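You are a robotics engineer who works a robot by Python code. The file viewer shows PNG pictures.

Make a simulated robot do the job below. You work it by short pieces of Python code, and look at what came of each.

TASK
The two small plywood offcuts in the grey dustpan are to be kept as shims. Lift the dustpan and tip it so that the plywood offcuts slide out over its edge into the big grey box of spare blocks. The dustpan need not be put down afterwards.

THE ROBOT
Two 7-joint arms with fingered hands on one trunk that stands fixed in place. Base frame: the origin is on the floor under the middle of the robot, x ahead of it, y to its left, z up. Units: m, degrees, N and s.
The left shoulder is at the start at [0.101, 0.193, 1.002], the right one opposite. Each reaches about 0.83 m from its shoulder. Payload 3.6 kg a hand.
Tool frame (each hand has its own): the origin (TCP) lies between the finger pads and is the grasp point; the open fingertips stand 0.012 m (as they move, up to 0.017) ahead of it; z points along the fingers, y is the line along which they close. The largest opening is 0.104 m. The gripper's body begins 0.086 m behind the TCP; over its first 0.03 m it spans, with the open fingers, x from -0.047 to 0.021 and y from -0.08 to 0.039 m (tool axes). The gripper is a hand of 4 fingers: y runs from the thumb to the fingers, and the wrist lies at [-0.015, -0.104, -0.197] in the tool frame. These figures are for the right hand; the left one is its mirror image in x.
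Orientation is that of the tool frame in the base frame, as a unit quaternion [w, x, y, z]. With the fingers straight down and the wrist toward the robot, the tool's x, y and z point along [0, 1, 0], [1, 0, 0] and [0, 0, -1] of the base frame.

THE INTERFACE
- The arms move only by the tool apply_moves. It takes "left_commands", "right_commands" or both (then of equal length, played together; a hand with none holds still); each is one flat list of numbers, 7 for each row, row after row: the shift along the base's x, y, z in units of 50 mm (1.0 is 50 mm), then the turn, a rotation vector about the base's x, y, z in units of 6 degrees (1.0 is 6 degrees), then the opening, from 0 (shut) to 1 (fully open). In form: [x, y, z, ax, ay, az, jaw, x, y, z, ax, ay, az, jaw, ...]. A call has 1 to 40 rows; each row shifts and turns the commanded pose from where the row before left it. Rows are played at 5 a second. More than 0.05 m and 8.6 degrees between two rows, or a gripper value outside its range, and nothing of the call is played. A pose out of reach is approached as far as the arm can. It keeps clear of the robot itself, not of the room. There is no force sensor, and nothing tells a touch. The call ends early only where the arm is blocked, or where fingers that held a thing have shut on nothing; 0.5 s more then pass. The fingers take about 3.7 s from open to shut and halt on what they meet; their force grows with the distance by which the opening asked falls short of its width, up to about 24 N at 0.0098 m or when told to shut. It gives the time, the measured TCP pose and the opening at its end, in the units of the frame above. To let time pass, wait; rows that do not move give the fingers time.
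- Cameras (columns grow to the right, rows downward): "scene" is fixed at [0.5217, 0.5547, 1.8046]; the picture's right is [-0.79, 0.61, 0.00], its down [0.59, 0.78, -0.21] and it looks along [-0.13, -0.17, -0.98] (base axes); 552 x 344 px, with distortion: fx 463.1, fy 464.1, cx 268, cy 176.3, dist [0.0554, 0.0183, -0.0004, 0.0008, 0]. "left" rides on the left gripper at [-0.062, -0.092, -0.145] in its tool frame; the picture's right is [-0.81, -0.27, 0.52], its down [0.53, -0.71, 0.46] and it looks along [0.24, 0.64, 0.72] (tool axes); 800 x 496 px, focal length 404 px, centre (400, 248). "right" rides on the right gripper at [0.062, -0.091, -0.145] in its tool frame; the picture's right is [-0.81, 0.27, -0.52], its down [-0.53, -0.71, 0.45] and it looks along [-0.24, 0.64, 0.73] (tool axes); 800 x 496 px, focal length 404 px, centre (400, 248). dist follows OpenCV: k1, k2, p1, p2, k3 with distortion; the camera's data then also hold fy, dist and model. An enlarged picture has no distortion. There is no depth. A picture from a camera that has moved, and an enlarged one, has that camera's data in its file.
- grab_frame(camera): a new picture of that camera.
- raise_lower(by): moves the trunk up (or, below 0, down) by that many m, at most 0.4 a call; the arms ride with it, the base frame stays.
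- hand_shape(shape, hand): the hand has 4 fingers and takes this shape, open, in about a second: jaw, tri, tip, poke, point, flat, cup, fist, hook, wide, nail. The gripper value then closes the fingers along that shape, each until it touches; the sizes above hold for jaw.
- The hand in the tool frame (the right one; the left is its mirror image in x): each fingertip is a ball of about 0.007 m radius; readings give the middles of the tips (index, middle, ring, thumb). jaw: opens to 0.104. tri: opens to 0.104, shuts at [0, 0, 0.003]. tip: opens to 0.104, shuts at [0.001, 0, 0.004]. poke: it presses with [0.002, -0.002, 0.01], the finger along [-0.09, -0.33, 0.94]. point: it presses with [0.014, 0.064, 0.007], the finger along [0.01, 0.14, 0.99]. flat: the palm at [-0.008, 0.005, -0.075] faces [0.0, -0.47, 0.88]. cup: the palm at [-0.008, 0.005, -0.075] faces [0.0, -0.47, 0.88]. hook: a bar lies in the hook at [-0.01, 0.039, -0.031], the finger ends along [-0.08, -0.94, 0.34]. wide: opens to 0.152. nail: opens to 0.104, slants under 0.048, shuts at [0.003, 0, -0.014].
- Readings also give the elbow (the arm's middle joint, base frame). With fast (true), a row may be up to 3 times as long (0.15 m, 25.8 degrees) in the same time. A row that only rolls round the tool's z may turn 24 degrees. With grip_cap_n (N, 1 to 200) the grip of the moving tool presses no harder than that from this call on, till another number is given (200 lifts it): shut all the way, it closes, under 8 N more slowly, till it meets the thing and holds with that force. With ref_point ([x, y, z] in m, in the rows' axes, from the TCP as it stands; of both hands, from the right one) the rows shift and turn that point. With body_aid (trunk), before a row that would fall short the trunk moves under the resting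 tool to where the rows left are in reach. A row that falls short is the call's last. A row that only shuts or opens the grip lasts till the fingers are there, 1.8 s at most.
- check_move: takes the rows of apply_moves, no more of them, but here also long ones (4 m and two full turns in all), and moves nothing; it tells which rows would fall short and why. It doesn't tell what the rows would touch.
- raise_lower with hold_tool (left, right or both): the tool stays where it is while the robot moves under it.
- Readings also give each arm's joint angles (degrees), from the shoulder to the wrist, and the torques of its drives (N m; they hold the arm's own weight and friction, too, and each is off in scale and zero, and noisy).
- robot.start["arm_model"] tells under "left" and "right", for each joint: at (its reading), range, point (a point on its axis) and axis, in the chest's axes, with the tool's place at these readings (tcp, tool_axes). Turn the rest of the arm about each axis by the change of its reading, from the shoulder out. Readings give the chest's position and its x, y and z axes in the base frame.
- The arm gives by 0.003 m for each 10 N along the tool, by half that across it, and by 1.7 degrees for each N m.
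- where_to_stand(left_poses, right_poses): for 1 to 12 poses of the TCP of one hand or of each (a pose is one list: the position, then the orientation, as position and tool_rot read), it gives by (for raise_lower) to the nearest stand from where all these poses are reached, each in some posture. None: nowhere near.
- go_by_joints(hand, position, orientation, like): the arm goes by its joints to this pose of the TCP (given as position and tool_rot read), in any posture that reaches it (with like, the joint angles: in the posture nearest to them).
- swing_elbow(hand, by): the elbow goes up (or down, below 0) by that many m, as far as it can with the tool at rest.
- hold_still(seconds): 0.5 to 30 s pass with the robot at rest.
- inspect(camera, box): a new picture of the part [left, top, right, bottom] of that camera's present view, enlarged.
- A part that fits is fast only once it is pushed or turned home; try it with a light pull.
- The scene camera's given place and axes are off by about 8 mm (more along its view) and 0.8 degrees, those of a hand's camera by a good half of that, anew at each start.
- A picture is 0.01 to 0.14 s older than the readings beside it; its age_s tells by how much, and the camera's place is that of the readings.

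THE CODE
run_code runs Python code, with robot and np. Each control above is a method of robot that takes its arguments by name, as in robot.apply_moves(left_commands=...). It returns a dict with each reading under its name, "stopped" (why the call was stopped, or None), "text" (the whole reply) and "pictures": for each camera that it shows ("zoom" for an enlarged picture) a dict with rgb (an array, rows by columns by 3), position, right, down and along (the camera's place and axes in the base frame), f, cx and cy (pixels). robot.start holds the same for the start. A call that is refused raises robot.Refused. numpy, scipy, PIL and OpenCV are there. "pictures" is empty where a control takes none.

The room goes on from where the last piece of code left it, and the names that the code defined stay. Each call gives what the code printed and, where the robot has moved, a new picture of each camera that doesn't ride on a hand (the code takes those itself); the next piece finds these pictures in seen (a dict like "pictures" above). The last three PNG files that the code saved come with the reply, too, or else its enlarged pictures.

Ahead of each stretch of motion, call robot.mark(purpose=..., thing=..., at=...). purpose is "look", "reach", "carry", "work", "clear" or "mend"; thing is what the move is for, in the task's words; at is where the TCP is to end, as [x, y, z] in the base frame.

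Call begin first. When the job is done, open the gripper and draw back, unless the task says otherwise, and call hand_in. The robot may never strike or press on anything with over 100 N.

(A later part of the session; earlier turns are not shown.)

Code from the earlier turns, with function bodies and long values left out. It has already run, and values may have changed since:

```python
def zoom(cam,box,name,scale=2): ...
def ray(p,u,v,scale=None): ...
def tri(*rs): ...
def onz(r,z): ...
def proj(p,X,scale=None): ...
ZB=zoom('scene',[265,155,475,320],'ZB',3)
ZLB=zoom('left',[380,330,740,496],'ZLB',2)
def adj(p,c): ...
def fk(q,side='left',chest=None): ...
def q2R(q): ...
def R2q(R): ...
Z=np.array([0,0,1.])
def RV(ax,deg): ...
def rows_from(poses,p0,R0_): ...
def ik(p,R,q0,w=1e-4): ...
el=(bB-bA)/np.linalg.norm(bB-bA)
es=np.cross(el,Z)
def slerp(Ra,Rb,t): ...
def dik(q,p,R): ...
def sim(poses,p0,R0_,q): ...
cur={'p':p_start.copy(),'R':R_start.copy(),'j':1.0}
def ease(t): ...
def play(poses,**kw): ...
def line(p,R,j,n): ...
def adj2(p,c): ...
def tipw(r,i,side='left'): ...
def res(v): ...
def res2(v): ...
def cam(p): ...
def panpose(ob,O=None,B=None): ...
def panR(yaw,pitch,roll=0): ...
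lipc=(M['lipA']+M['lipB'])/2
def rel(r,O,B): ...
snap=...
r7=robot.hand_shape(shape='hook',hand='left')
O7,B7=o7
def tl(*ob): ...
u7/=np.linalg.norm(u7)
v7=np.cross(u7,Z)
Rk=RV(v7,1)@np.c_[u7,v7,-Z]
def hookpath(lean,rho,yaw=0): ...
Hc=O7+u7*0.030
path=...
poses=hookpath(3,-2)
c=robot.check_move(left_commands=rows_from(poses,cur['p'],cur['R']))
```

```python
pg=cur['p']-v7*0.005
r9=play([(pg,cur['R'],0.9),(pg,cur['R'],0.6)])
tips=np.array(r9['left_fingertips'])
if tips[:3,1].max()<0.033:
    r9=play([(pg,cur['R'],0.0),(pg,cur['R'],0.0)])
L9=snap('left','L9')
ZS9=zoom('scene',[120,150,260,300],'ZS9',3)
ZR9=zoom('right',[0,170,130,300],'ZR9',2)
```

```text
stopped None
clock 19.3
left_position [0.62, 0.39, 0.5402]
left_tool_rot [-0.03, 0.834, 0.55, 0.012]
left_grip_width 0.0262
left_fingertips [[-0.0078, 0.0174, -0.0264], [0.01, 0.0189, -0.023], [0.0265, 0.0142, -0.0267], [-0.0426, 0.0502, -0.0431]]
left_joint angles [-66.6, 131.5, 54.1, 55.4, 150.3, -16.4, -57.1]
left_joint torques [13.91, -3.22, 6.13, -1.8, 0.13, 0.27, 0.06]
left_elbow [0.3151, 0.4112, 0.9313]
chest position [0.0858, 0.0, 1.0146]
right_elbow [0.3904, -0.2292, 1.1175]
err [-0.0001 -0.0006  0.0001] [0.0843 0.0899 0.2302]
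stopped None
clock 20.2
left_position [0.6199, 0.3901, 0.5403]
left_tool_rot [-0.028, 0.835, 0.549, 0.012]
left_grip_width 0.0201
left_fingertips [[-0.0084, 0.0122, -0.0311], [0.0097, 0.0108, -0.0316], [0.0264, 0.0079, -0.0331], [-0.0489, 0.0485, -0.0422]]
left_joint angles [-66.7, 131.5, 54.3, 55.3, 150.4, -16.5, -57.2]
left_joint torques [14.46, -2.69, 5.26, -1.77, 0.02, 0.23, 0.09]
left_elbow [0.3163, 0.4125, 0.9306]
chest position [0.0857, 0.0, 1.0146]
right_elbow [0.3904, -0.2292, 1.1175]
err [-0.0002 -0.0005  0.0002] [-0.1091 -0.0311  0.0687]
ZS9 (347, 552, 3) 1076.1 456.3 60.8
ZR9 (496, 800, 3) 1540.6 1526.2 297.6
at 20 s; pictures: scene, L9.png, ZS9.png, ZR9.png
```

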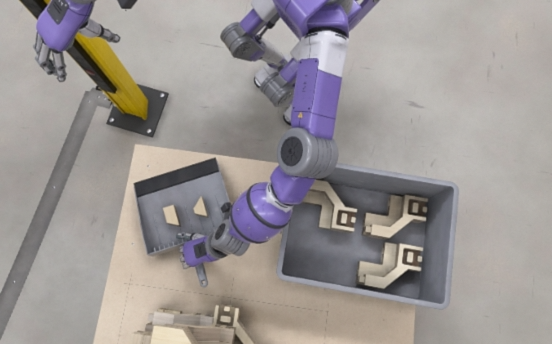

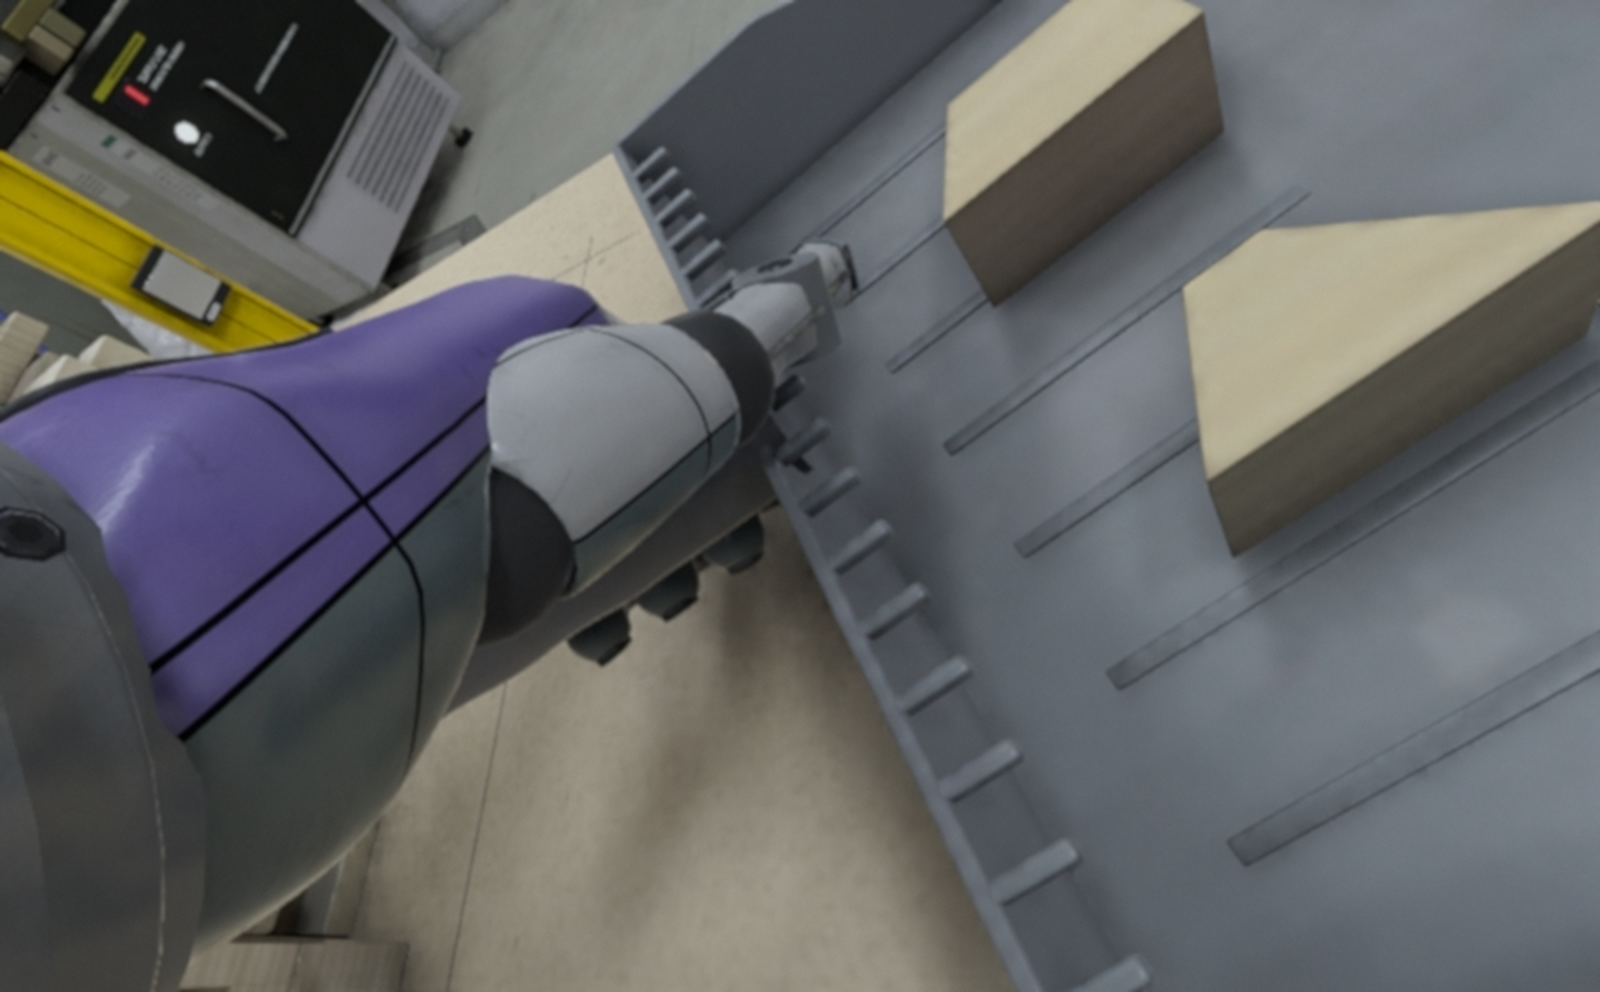

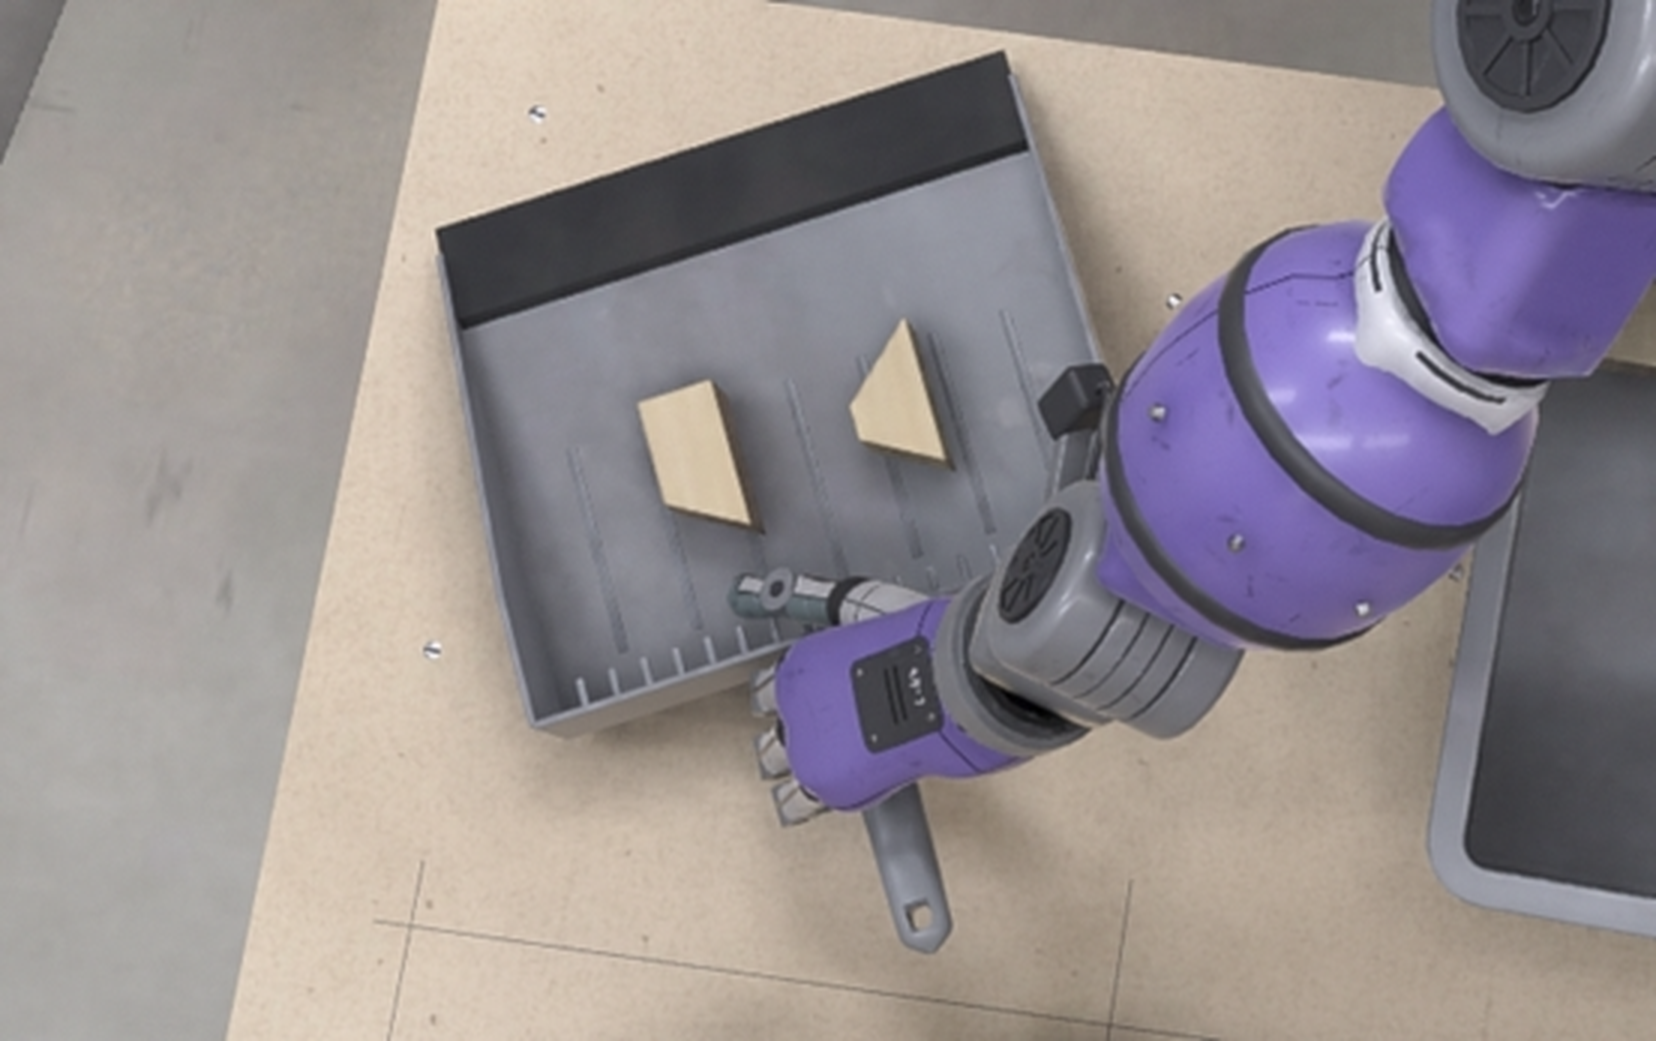

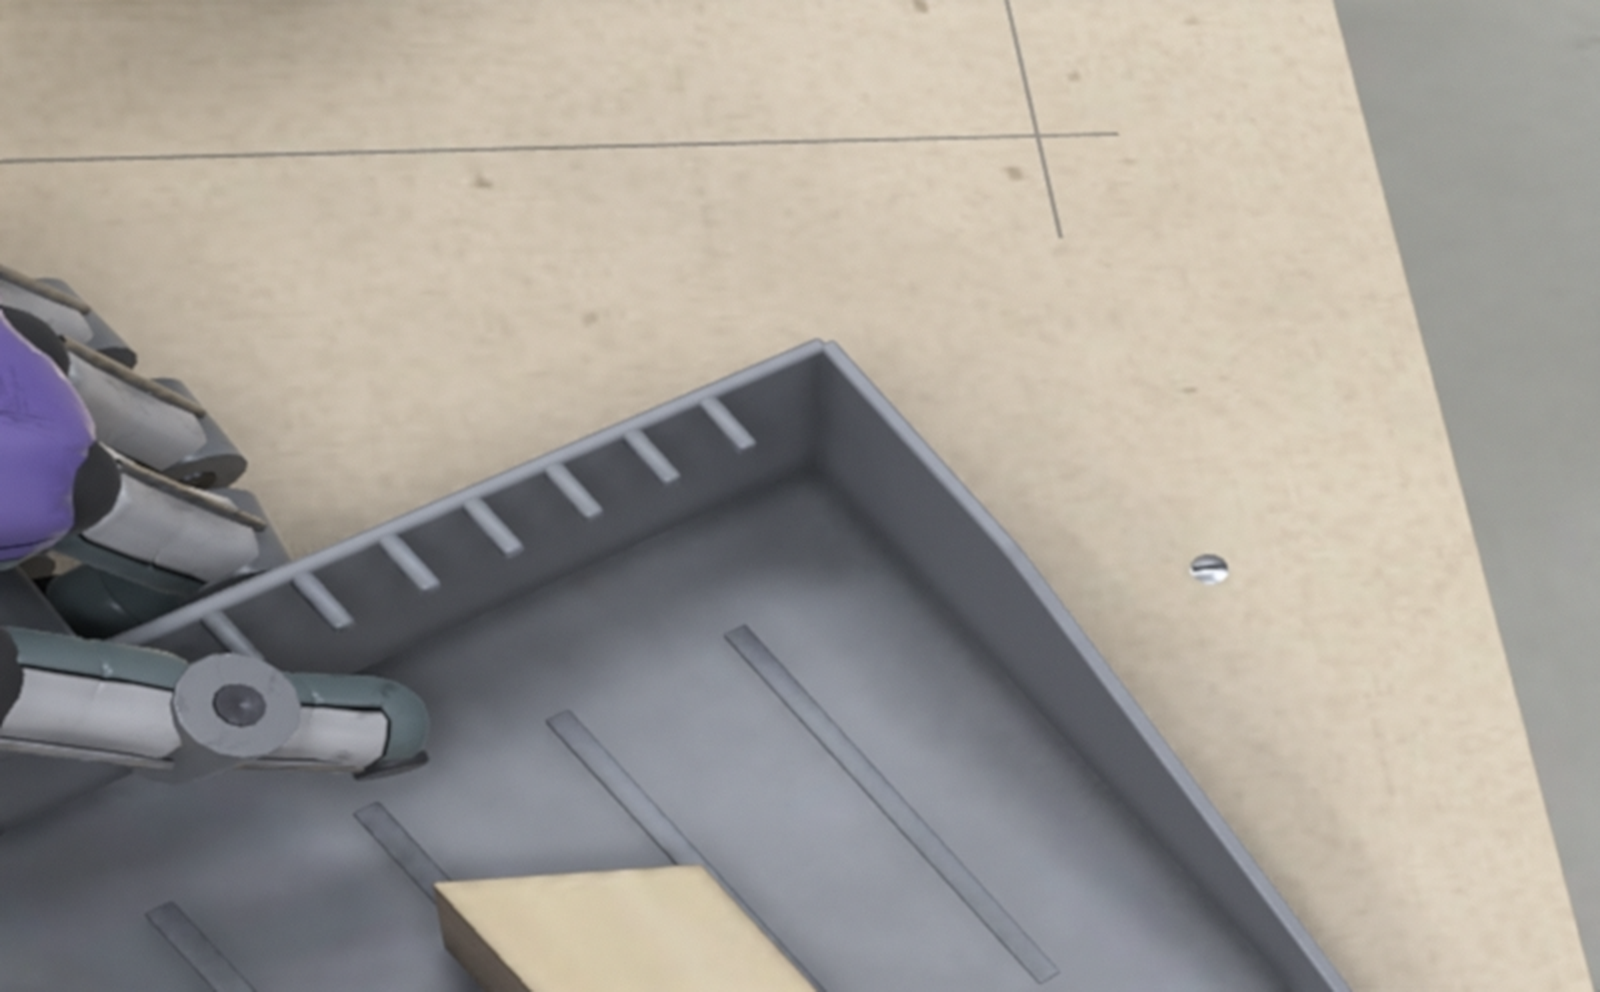

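```python
o9=panpose([(L9,{'backA':(612,148),'rib4a':(947,449),'rib4b':(1304,191),'o1a':(944,221),'o1b':(1203,9),'o1d':(948,105),'o2a':(1209,483),'o2d':(1184,289),'o2c':(1268,229)}),
 (ZR9,{'backA':(826,340)}),(ZS9,{'backA':(531,727),'hole':(919,914),'lipA':(435,230),'lipB':(1003,50)})],O7,B7)
def intool(r,O,B):
    p,R=np.array(r['left_position']),q2R(r['left_tool_rot'])
    print('handle axis in tool',[R.T@(O+B@np.array([x,0,-.0065+.08*x])-p) for x in(0,.02,.07,.12)])
intool(r9,*o9)
poses=[]
p0,Rr=cur['p'].copy(),cur['R'].copy()
for t in np.linspace(0,1,8)[1:]:
    a=ease(t);poses.append((p0+Z*0.055*a,RV(v7,-5*a*a)@Rr,0.0))
c=robot.check_move(left_commands=rows_from(poses,cur['p'],cur['R']));print(c['text'])
if 'every row is in reach' in c['text']:
    robot.mark(purpose='carry',thing='dustpan',at=[0.36,0.66,0.76])
    r10=play(poses)
    L10=snap('left','L10')
    ZS10=zoom('scene',[110,145,260,305],'ZS10',3)
    R10=snap('right','R10')
```

```text
rms 0.64 O [0.6225 0.3564 0.5909] yaw,pitch,roll [71.2025 -3.4208  0.1532] lips [0.6682 0.1171 0.5319] [0.44   0.1947 0.5326]
handle axis in tool [array([-0.0273,  0.0142, -0.046 ]), array([-0.0073,  0.0125, -0.0478]), array([ 0.0425,  0.0084, -0.0521]), array([ 0.0923,  0.0043, -0.0564])]
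every row is in reach
left fingertips at the last pose, as now bent (base frame): [[0.629, 0.378, 0.626], [0.635, 0.395, 0.626], [0.639, 0.412, 0.627], [0.647, 0.326, 0.637]]
stopped None
clock 22.1
left_position [0.6188, 0.3893, 0.5964]
left_tool_rot [-0.006, 0.834, 0.551, -0.026]
left_grip_width 0.01
left_fingertips [[-0.0069, 0.002, -0.0369], [0.0096, 0.0025, -0.0433], [0.0271, 0.0007, -0.0482], [-0.0505, 0.0498, -0.0416]]
left_joint angles [-57.0, 127.4, 50.5, 60.7, 148.7, -23.4, -51.6]
left_joint torques [14.18, -0.31, 6.39, -1.88, 0.28, 0.06, 0.15]
left_elbow [0.3043, 0.4267, 0.9664]
chest position [0.0858, -0.0001, 1.0146]
right_elbow [0.3904, -0.2292, 1.1175]
err [-0.0013 -0.0013  0.0013] [-0.0122  0.2417  0.409 ]
ZS10 (347, 552, 3) 1008.6 455.6 67.9
at 22 s; pictures: scene, L10.png, ZS10.png, R10.png
```

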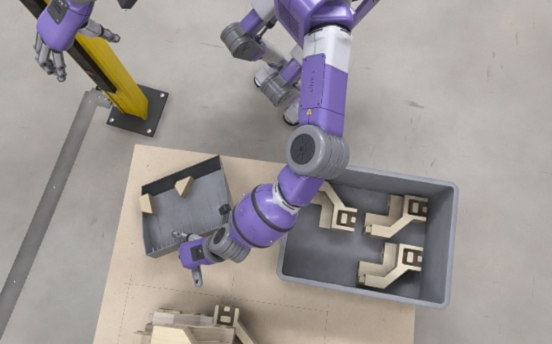

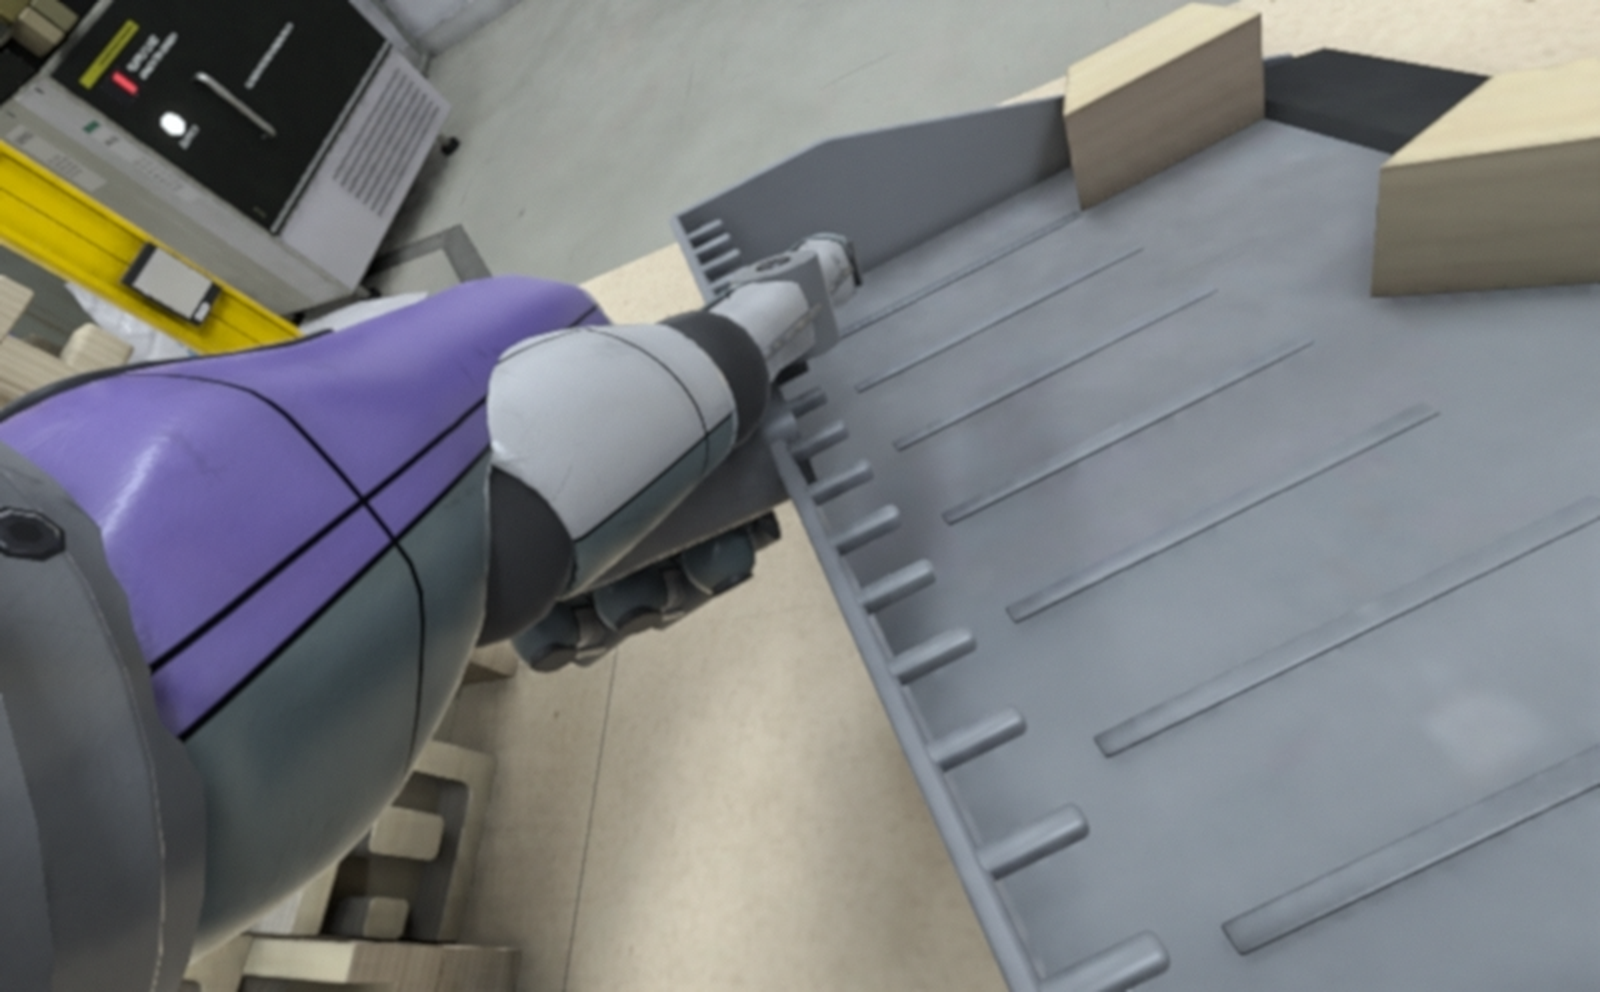

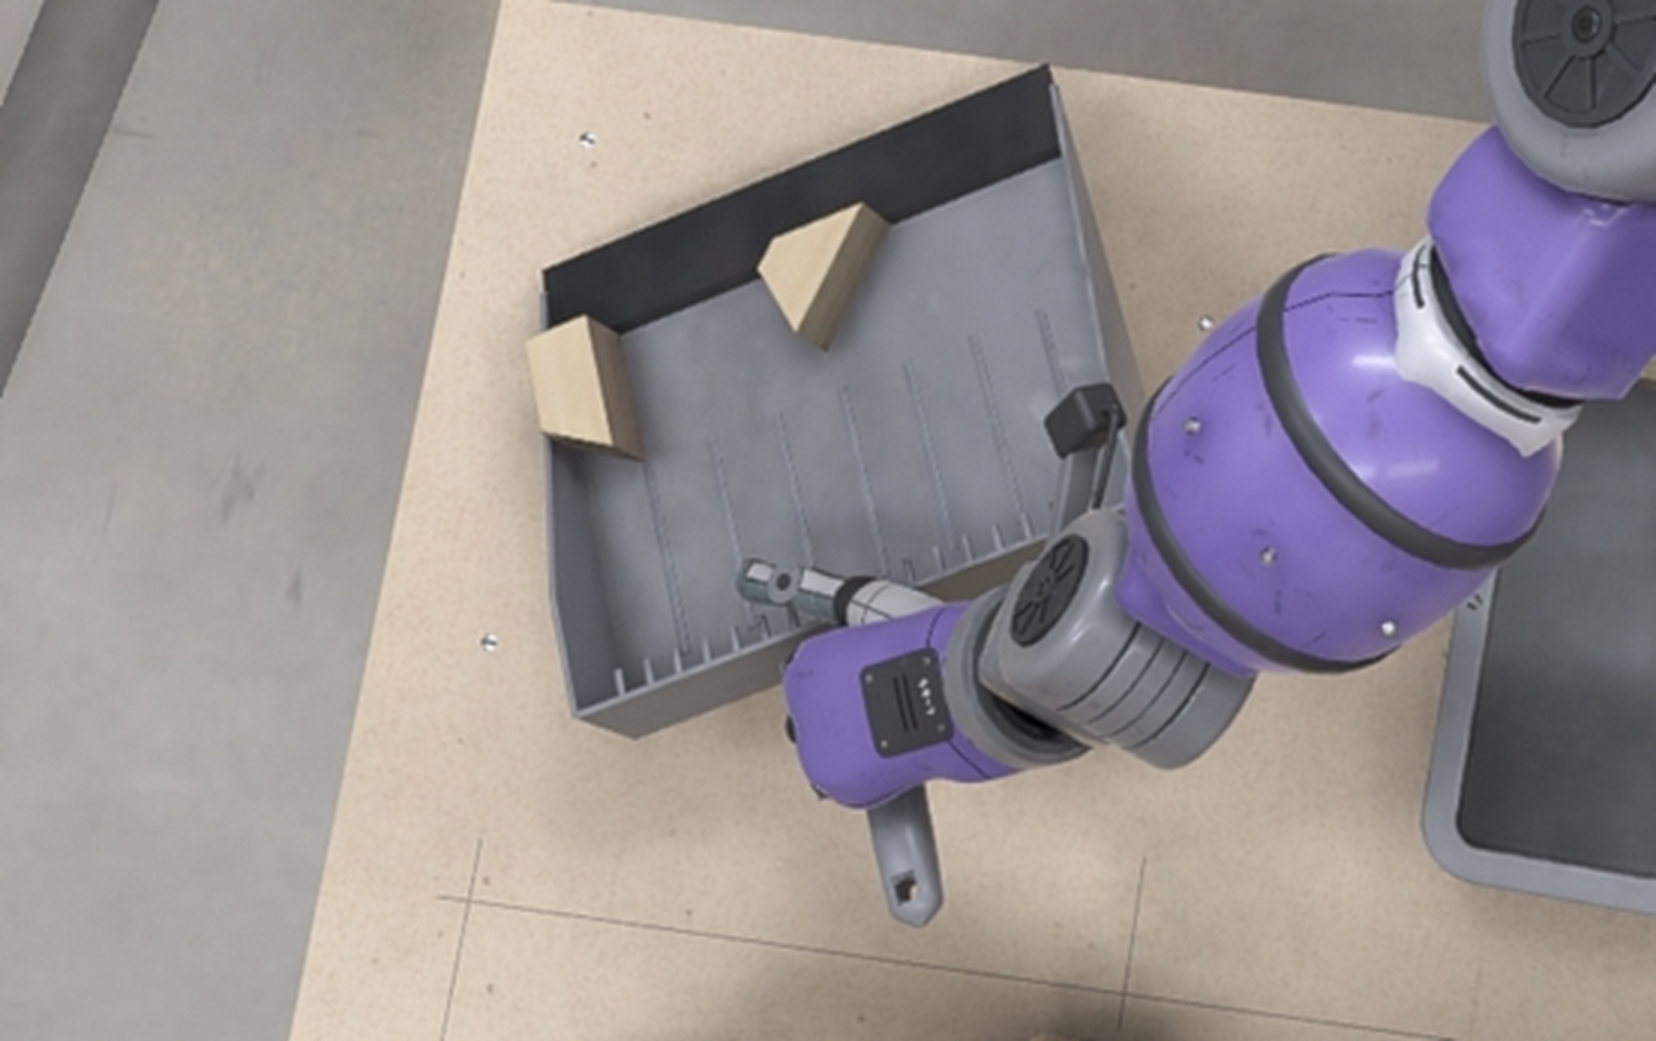

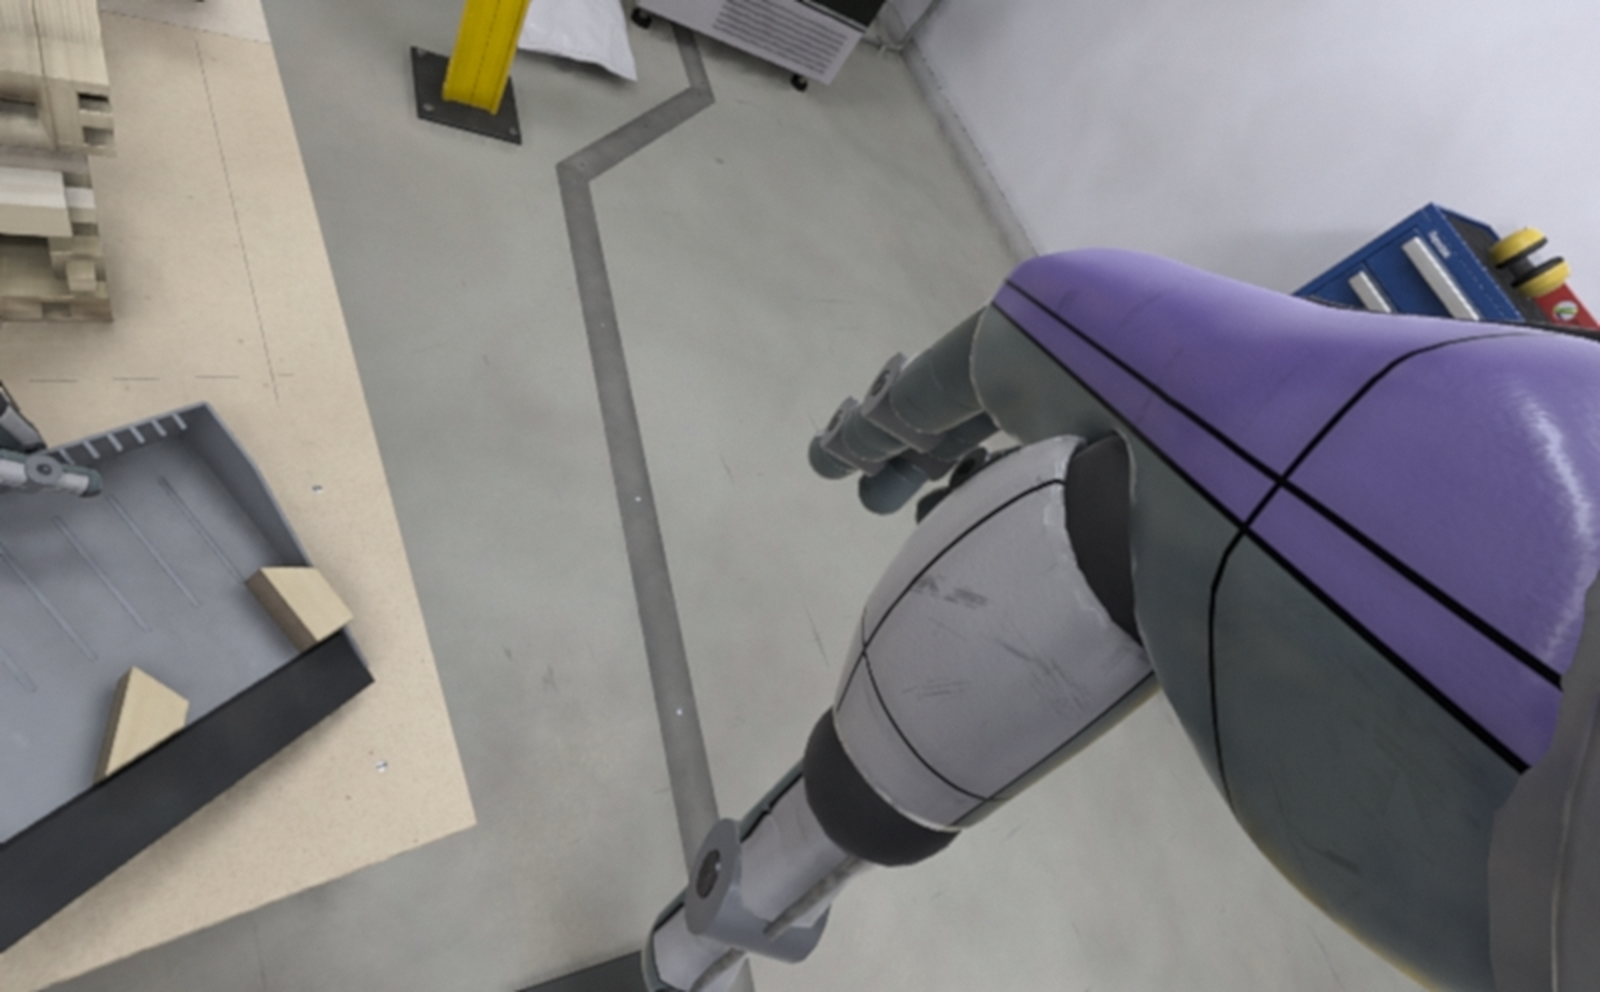

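```python
o10=panpose([(L10,{'backA':(671,217),'rib4a':(946,519),'rib4b':(1310,342),'lipA':(1326,48),'rib1b':(1080,211)}),
 (R10,{'backA':(206,403),'lipA':(374,680)}),(ZS10,{'backA':(574,716),'hole':(905,887),'lipA':(541,270),'lipB':(1048,64)})],*o9)
intool(r10,*o10)
O,B=o10
print([B.T@(tipw(r10,i)-O) for i in range(4)])
O,B=o9
print([B.T@(tipw(r9,i)-O) for i in range(4)])
g=robot.grab_frame(camera='left');print(g['text'],g.keys())
ZL10=zoom('left',[220,100,460,360],'ZL10',2)
ZR10=zoom('right',[0,250,220,480],'ZR10',2)
ZS10b=zoom('scene',[160,220,230,290],'ZS10b',3)
```

```text
rms 0.49 O [0.6199 0.3574 0.6493] yaw,pitch,roll [ 69.6531 -12.6628  12.221 ] lips [0.6537 0.1378 0.5335] [0.4289 0.2091 0.5834]
handle axis in tool [array([-0.0293,  0.0102, -0.0461]), array([-0.0104,  0.0094, -0.0527]), array([ 0.037 ,  0.0074, -0.0691]), array([ 0.0843,  0.0053, -0.0856])]
[array([ 0.0198,  0.0043, -0.0221]), array([ 0.0373,  0.0032, -0.0199]), array([ 0.0555,  0.0041, -0.0197]), array([-0.0238, -0.0374,  0.0016])]
[array([ 0.0189,  0.0008, -0.0215]), array([ 0.037 ,  0.0008, -0.0211]), array([ 0.0539,  0.0023, -0.0197]), array([-0.0243, -0.0324, -0.011 ])]
taken dict_keys(['stopped', 'text', 'taken', 'pictures'])
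ZL10 (496, 800, 3) 770.3 514.5 282.3
ZR10 (496, 800, 3) 870.8 862.6 -4.3
ZS10b (347, 552, 3) 2307.9 638.7 -216.9
at 22 s; pictures: ZL10.png, ZR10.png, ZS10b.png
```

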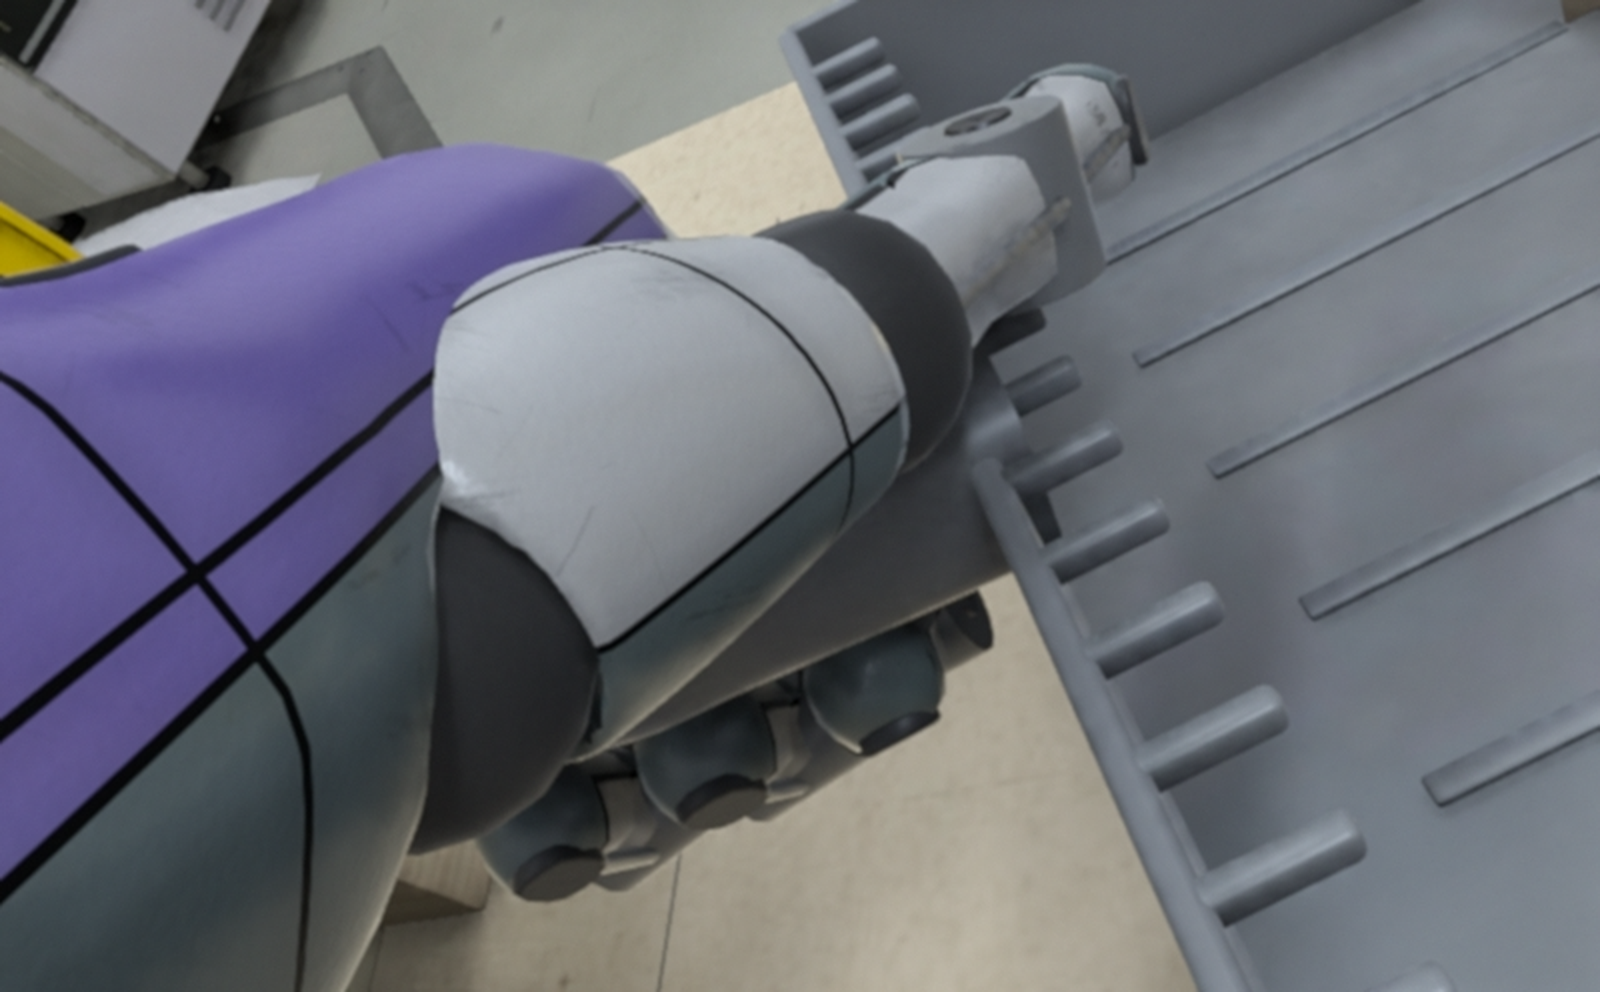

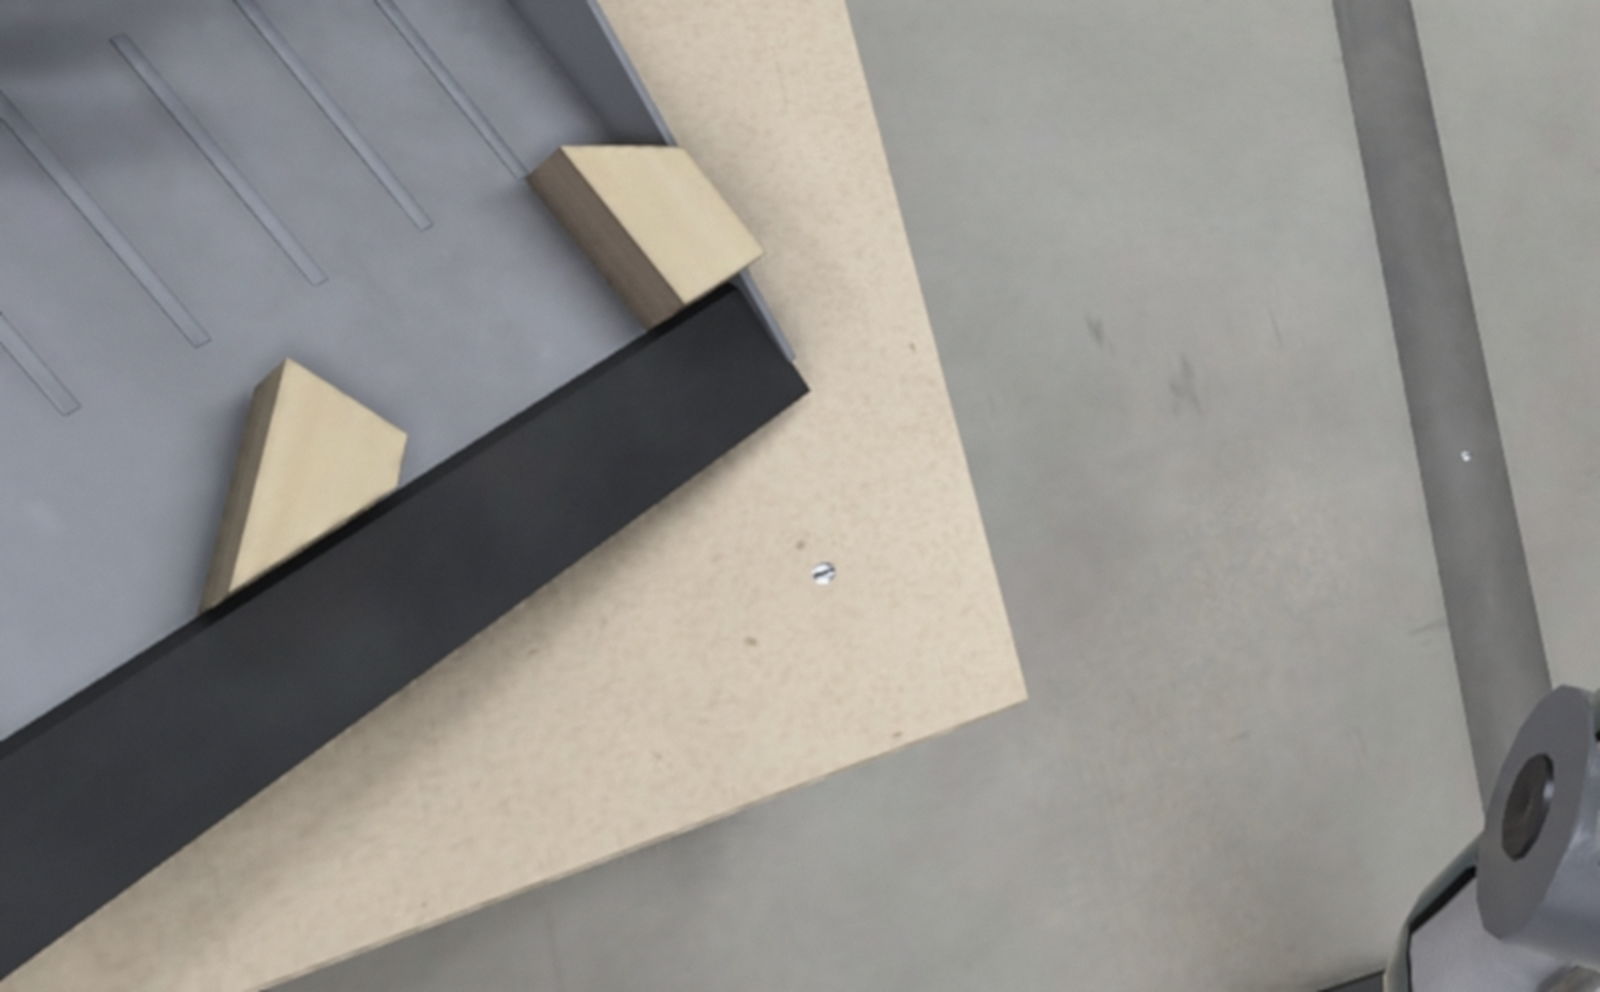

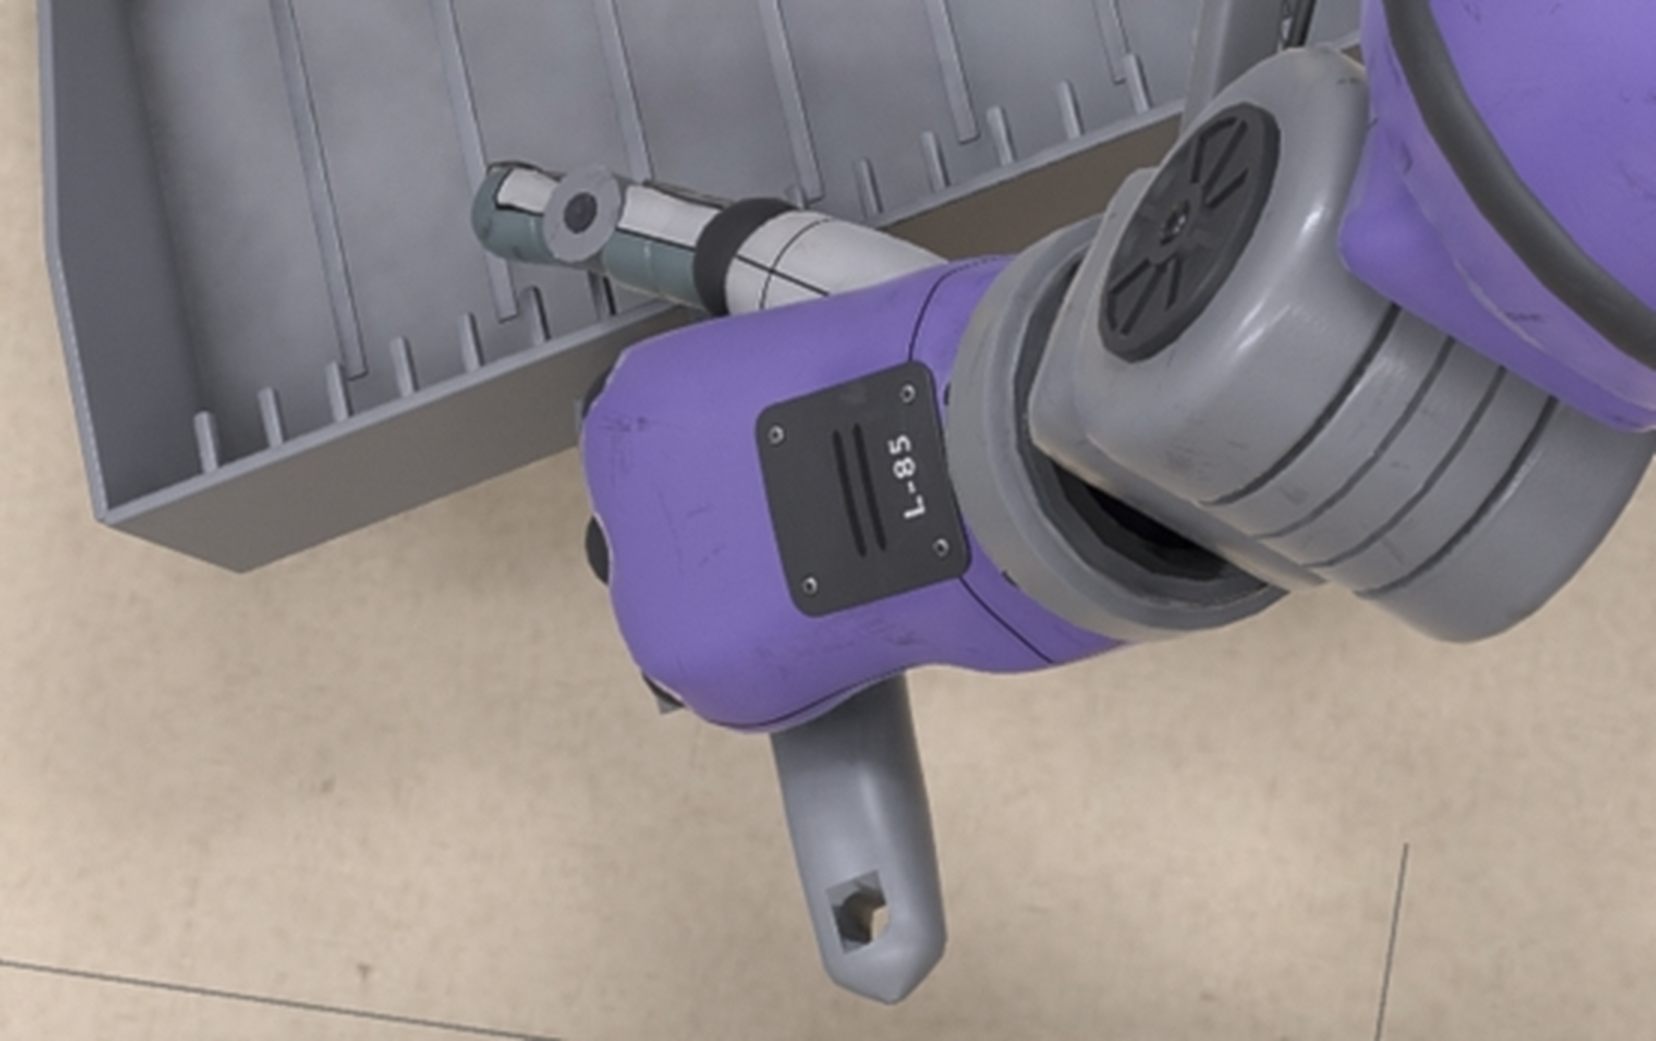

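```python
# box rim from edge lines seen in two cameras
def plane(p,a,b):
    o,d1=ray(cam(p),*a);_,d2=ray(cam(p),*b);n=np.cross(d1,d2);return o,n/np.linalg.norm(n)
print('corner',tri(ray(cam(ZLB),310,438),ray(cam(ZB),284,752)))
o,n=plane(ZB,(310,760),(1250,931))
for q in[(285,470),(240,578),(100,935)]:
    oo,d=ray(cam(ZLB),*q);print('far rim',oo+d*((o-oo)@n)/(d@n))
for zr in(.70,.71):
    print(zr,[(round(float(X@es),3),round(float(X@el),3)) for X in[onz(ray(cam(ZB),*q),zr) for q in[(272,756),(1294,935),(1360,202),(700,88),(340,340),(238,788)]]])
print('block tops',[(round(float(X@es),3),round(float(X@el),3)) for X in[onz(ray(cam(ZB),*q),.59) for q in[(590,457),(735,482),(800,818),(805,752),(840,500)]]])
O,B=o10
tp,tR=B.T@(np.array(r10['left_position'])-O),B.T@q2R(r10['left_tool_rot'])
wr=np.array([.015,-.104,-.197]);print('wrist in pan',tp+tR@wr)
def hand(O,B):return (O+B@tp,B@tR,0.0)
def report(poses,q):
    q=np.array(q,float)
    for p,R,j in poses:
        q,e=ik(p,R,q);w=p+R@wr;E=fk(q)[2][3]
        print(q.round(),round(e,3),'wrist s,el,z',np.array([w@es,w@el,w[2]]).round(3),'dist',round(float(np.linalg.norm(w-[.1,.192,1.002])),3),'elbow',np.array([E@es,E@el,E[2]]).round(3))
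Ot=np.array([0.622,0.347,0.668]);Bt=panR(64,7,0)
poses=[hand(O+(Ot-O)*ease(t),slerp(B,Bt,ease(t))) for t in np.linspace(0,1,9)[1:]]
report(poses,r10['left_joint angles'])
print(robot.check_move(left_commands=rows_from(poses,cur['p'],cur['R']))['text'])
```

```text
corner (array([0.4899, 0.5673, 0.7075]), [0.0019, 0.0019])
far rim [0.4841 0.5757 0.7117]
far rim [0.4607 0.6011 0.7128]
far rim [0.3891 0.679  0.7117]
0.7 [(0.747, 0.08), (0.747, 0.461), (0.469, 0.46), (0.467, 0.203), (0.589, 0.08), (0.761, 0.07)]
0.71 [(0.747, 0.08), (0.747, 0.457), (0.471, 0.457), (0.47, 0.201), (0.591, 0.08), (0.761, 0.07)]
block tops [(0.603, 0.194), (0.603, 0.255), (0.734, 0.299), (0.708, 0.297), (0.603, 0.299)]
wrist in pan [0.0873 0.1326 0.1057]
[-57. 127.  51.  60. 149. -24. -52.] 0.0 wrist s,el,z [ 0.7   -0.037  0.796] dist 0.548 elbow [0.513 0.106 0.965]
[-59. 126.  54.  60. 150. -25. -55.] 0.0 wrist s,el,z [ 0.701 -0.035  0.795] dist 0.549 elbow [0.512 0.11  0.961]
[-61. 126.  58.  59. 152. -26. -60.] 0.0 wrist s,el,z [ 0.703 -0.031  0.793] dist 0.551 elbow [0.511 0.114 0.955]
[-64. 125.  63.  58. 155. -28. -64.] 0.0 wrist s,el,z [ 0.706 -0.027  0.791] dist 0.554 elbow [0.51  0.117 0.948]
[-66. 125.  66.  57. 158. -30. -69.] 0.0 wrist s,el,z [ 0.708 -0.024  0.788] dist 0.556 elbow [0.508 0.119 0.942]
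[-66. 125.  65.  56. 164. -31. -75.] 0.002 wrist s,el,z [ 0.711 -0.021  0.786] dist 0.559 elbow [0.508 0.117 0.941]
[-66. 125.  66.  56. 164. -31. -76.] 0.023 wrist s,el,z [ 0.712 -0.019  0.784] dist 0.561 elbow [0.508 0.117 0.942]
[-66. 125.  66.  56. 164. -32. -76.] 0.031 wrist s,el,z [ 0.713 -0.018  0.784] dist 0.561 elbow [0.508 0.117 0.942]
every row is in reach
left fingertips at the last pose, as now bent (base frame): [[0.628, 0.368, 0.649], [0.635, 0.384, 0.653], [0.643, 0.4, 0.656], [0.644, 0.309, 0.667]]
at 22 s; pictures: scene
```

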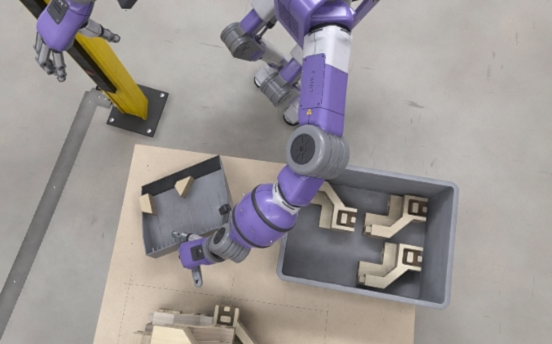

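```python
yb=np.degrees(np.arctan2(es[1],es[0]))
def atlip(sx,e,z,yaw,pitch,roll=0):
    B=panR(yaw,pitch,roll);O=es*sx+el*e+Z*z-B@lipc;return hand(O,B)
Ot=np.array([0.622,0.345,0.680]);Bt=panR(63,8,0)
l=Ot+Bt@lipc;print(l@es,l@el,l[2])
W=[hand(Ot,Bt),atlip(.45,-.14,.72,55,8),atlip(.44,-.05,.745,50,8),atlip(.43,.10,.745,46,10),atlip(.44,.235,.745,yb,14),atlip(.52,.235,.73,yb,30),atlip(.60,.235,.67,yb,45),atlip(.64,.235,.64,yb,60),atlip(.65,.235,.64,yb,72)]
print(robot.check_move(left_commands=rows_from(W,cur['p'],cur['R']))['text'])
dense=[];a=(cur['p'],cur['R'],0)
for b in W:
    dense+=[(a[0]+(b[0]-a[0])*t,slerp(a[1],b[1],t),0) for t in(1/3,2/3,1)];a=b
report(dense,r10['left_joint angles'])
```

```text
0.49682064353043653 -0.24126551987855147 0.6046400477068304
every row is in reach
left fingertips at the last pose, as now bent (base frame): [[0.35, 0.65, 0.871], [0.353, 0.653, 0.889], [0.356, 0.656, 0.906], [0.351, 0.596, 0.838]]
[-61. 126.  58.  59. 152. -27. -60.] 0.0 wrist s,el,z [ 0.704 -0.031  0.797] dist 0.551 elbow [0.511 0.114 0.956]
[-64. 124.  65.  58. 156. -30. -68.] 0.0 wrist s,el,z [ 0.708 -0.026  0.797] dist 0.553 elbow [0.509 0.121 0.949]
[-66. 124.  68.  57. 162. -33. -76.] 0.0 wrist s,el,z [ 0.712 -0.021  0.797] dist 0.556 elbow [0.508 0.122 0.944]
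[-58. 117.  65.  67. 157. -34. -72.] 0.0 wrist s,el,z [0.706 0.002 0.835] dist 0.534 elbow [0.504 0.159 0.972]
[-51. 110.  62.  74. 150. -38. -68.] 0.0 wrist s,el,z [0.7   0.025 0.874] dist 0.515 elbow [0.494 0.191 0.991]
[-44. 104.  62.  80. 143. -44. -64.] 0.0 wrist s,el,z [0.694 0.048 0.912] dist 0.499 elbow [0.48  0.221 1.003]
[-42. 101.  63.  80. 143. -48. -66.] 0.0 wrist s,el,z [0.696 0.071 0.92 ] dist 0.499 elbow [0.472 0.235 1.003]
[-41.  98.  63.  79. 142. -53. -68.] 0.0 wrist s,el,z [0.698 0.094 0.929] dist 0.5 elbow [0.464 0.248 1.002]
[-40.  96.  64.  79. 142. -58. -70.] 0.0 wrist s,el,z [0.7   0.116 0.937] dist 0.502 elbow [0.456 0.259 1.001]
[-39.  91.  65.  77. 141. -63. -74.] 0.0 wrist s,el,z [0.698 0.16  0.94 ] dist 0.505 elbow [0.44  0.279 0.996]
[-38.  87.  66.  75. 140. -70. -78.] 0.0 wrist s,el,z [0.696 0.204 0.944] dist 0.512 elbow [0.425 0.295 0.992]
[-38.  84.  67.  71. 139. -76. -83.] 0.0 wrist s,el,z [0.694 0.247 0.947] dist 0.523 elbow [0.413 0.306 0.988]
[-37.  82.  68.  65. 138. -82. -89.] 0.0 wrist s,el,z [0.695 0.287 0.953] dist 0.538 elbow [0.408 0.31  0.987]
[-36.  82.  69.  57. 138. -89. -95.] 0.0 wrist s,el,z [0.696 0.327 0.959] dist 0.555 elbow [0.408 0.31  0.987]
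[ -36.   84.   69.   46.  138.  -96. -103.] 0.0 wrist s,el,z [0.697 0.368 0.965] dist 0.575 elbow [0.416 0.304 0.99 ]
[ -35.   85.   71.   45.  136.  -95. -105.] 0.0 wrist s,el,z [0.7   0.368 0.982] dist 0.577 elbow [0.418 0.301 0.992]
[ -33.   86.   74.   43.  133.  -93. -107.] 0.0 wrist s,el,z [0.703 0.368 0.998] dist 0.58 elbow [0.422 0.298 0.995]
[ -32.   87.   76.   41.  132.  -92. -110.] 0.0 wrist s,el,z [0.706 0.368 1.012] dist 0.582 elbow [0.427 0.293 0.999]
[ -32.   87.   74.   41.  134.  -88. -114.] 0.0 wrist s,el,z [0.706 0.368 1.007] dist 0.582 elbow [0.426 0.294 0.998]
[ -32.   87.   73.   41.  137.  -84. -119.] 0.0 wrist s,el,z [0.706 0.368 0.999] dist 0.582 elbow [0.426 0.294 0.997]
[ -33.   87.   71.   41.  140.  -79. -124.] 0.0 wrist s,el,z [0.707 0.368 0.991] dist 0.583 elbow [0.427 0.293 0.996]
[ -32.   82.   73.   50.  137.  -74. -124.] 0.0 wrist s,el,z [0.69  0.368 0.988] dist 0.569 elbow [0.406 0.312 0.987]
[ -31.   77.   74.   57.  136.  -70. -126.] 0.0 wrist s,el,z [0.675 0.368 0.983] dist 0.556 elbow [0.389 0.325 0.979]
[ -30.   73.   75.   62.  135.  -65. -128.] 0.0 wrist s,el,z [0.66  0.368 0.978] dist 0.544 elbow [0.372 0.335 0.971]
[ -30.   69.   77.   69.  133.  -62. -129.] 0.0 wrist s,el,z [0.639 0.368 0.977] dist 0.526 elbow [0.351 0.347 0.963]
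[ -30.   64.   78.   76.  132.  -60. -130.] 0.0 wrist s,el,z [0.619 0.368 0.976] dist 0.51 elbow [0.331 0.356 0.954]
[ -29.   60.   79.   81.  131.  -57. -131.] 0.0 wrist s,el,z [0.599 0.368 0.974] dist 0.494 elbow [0.311 0.362 0.945]
at 22 s; pictures: scene
```

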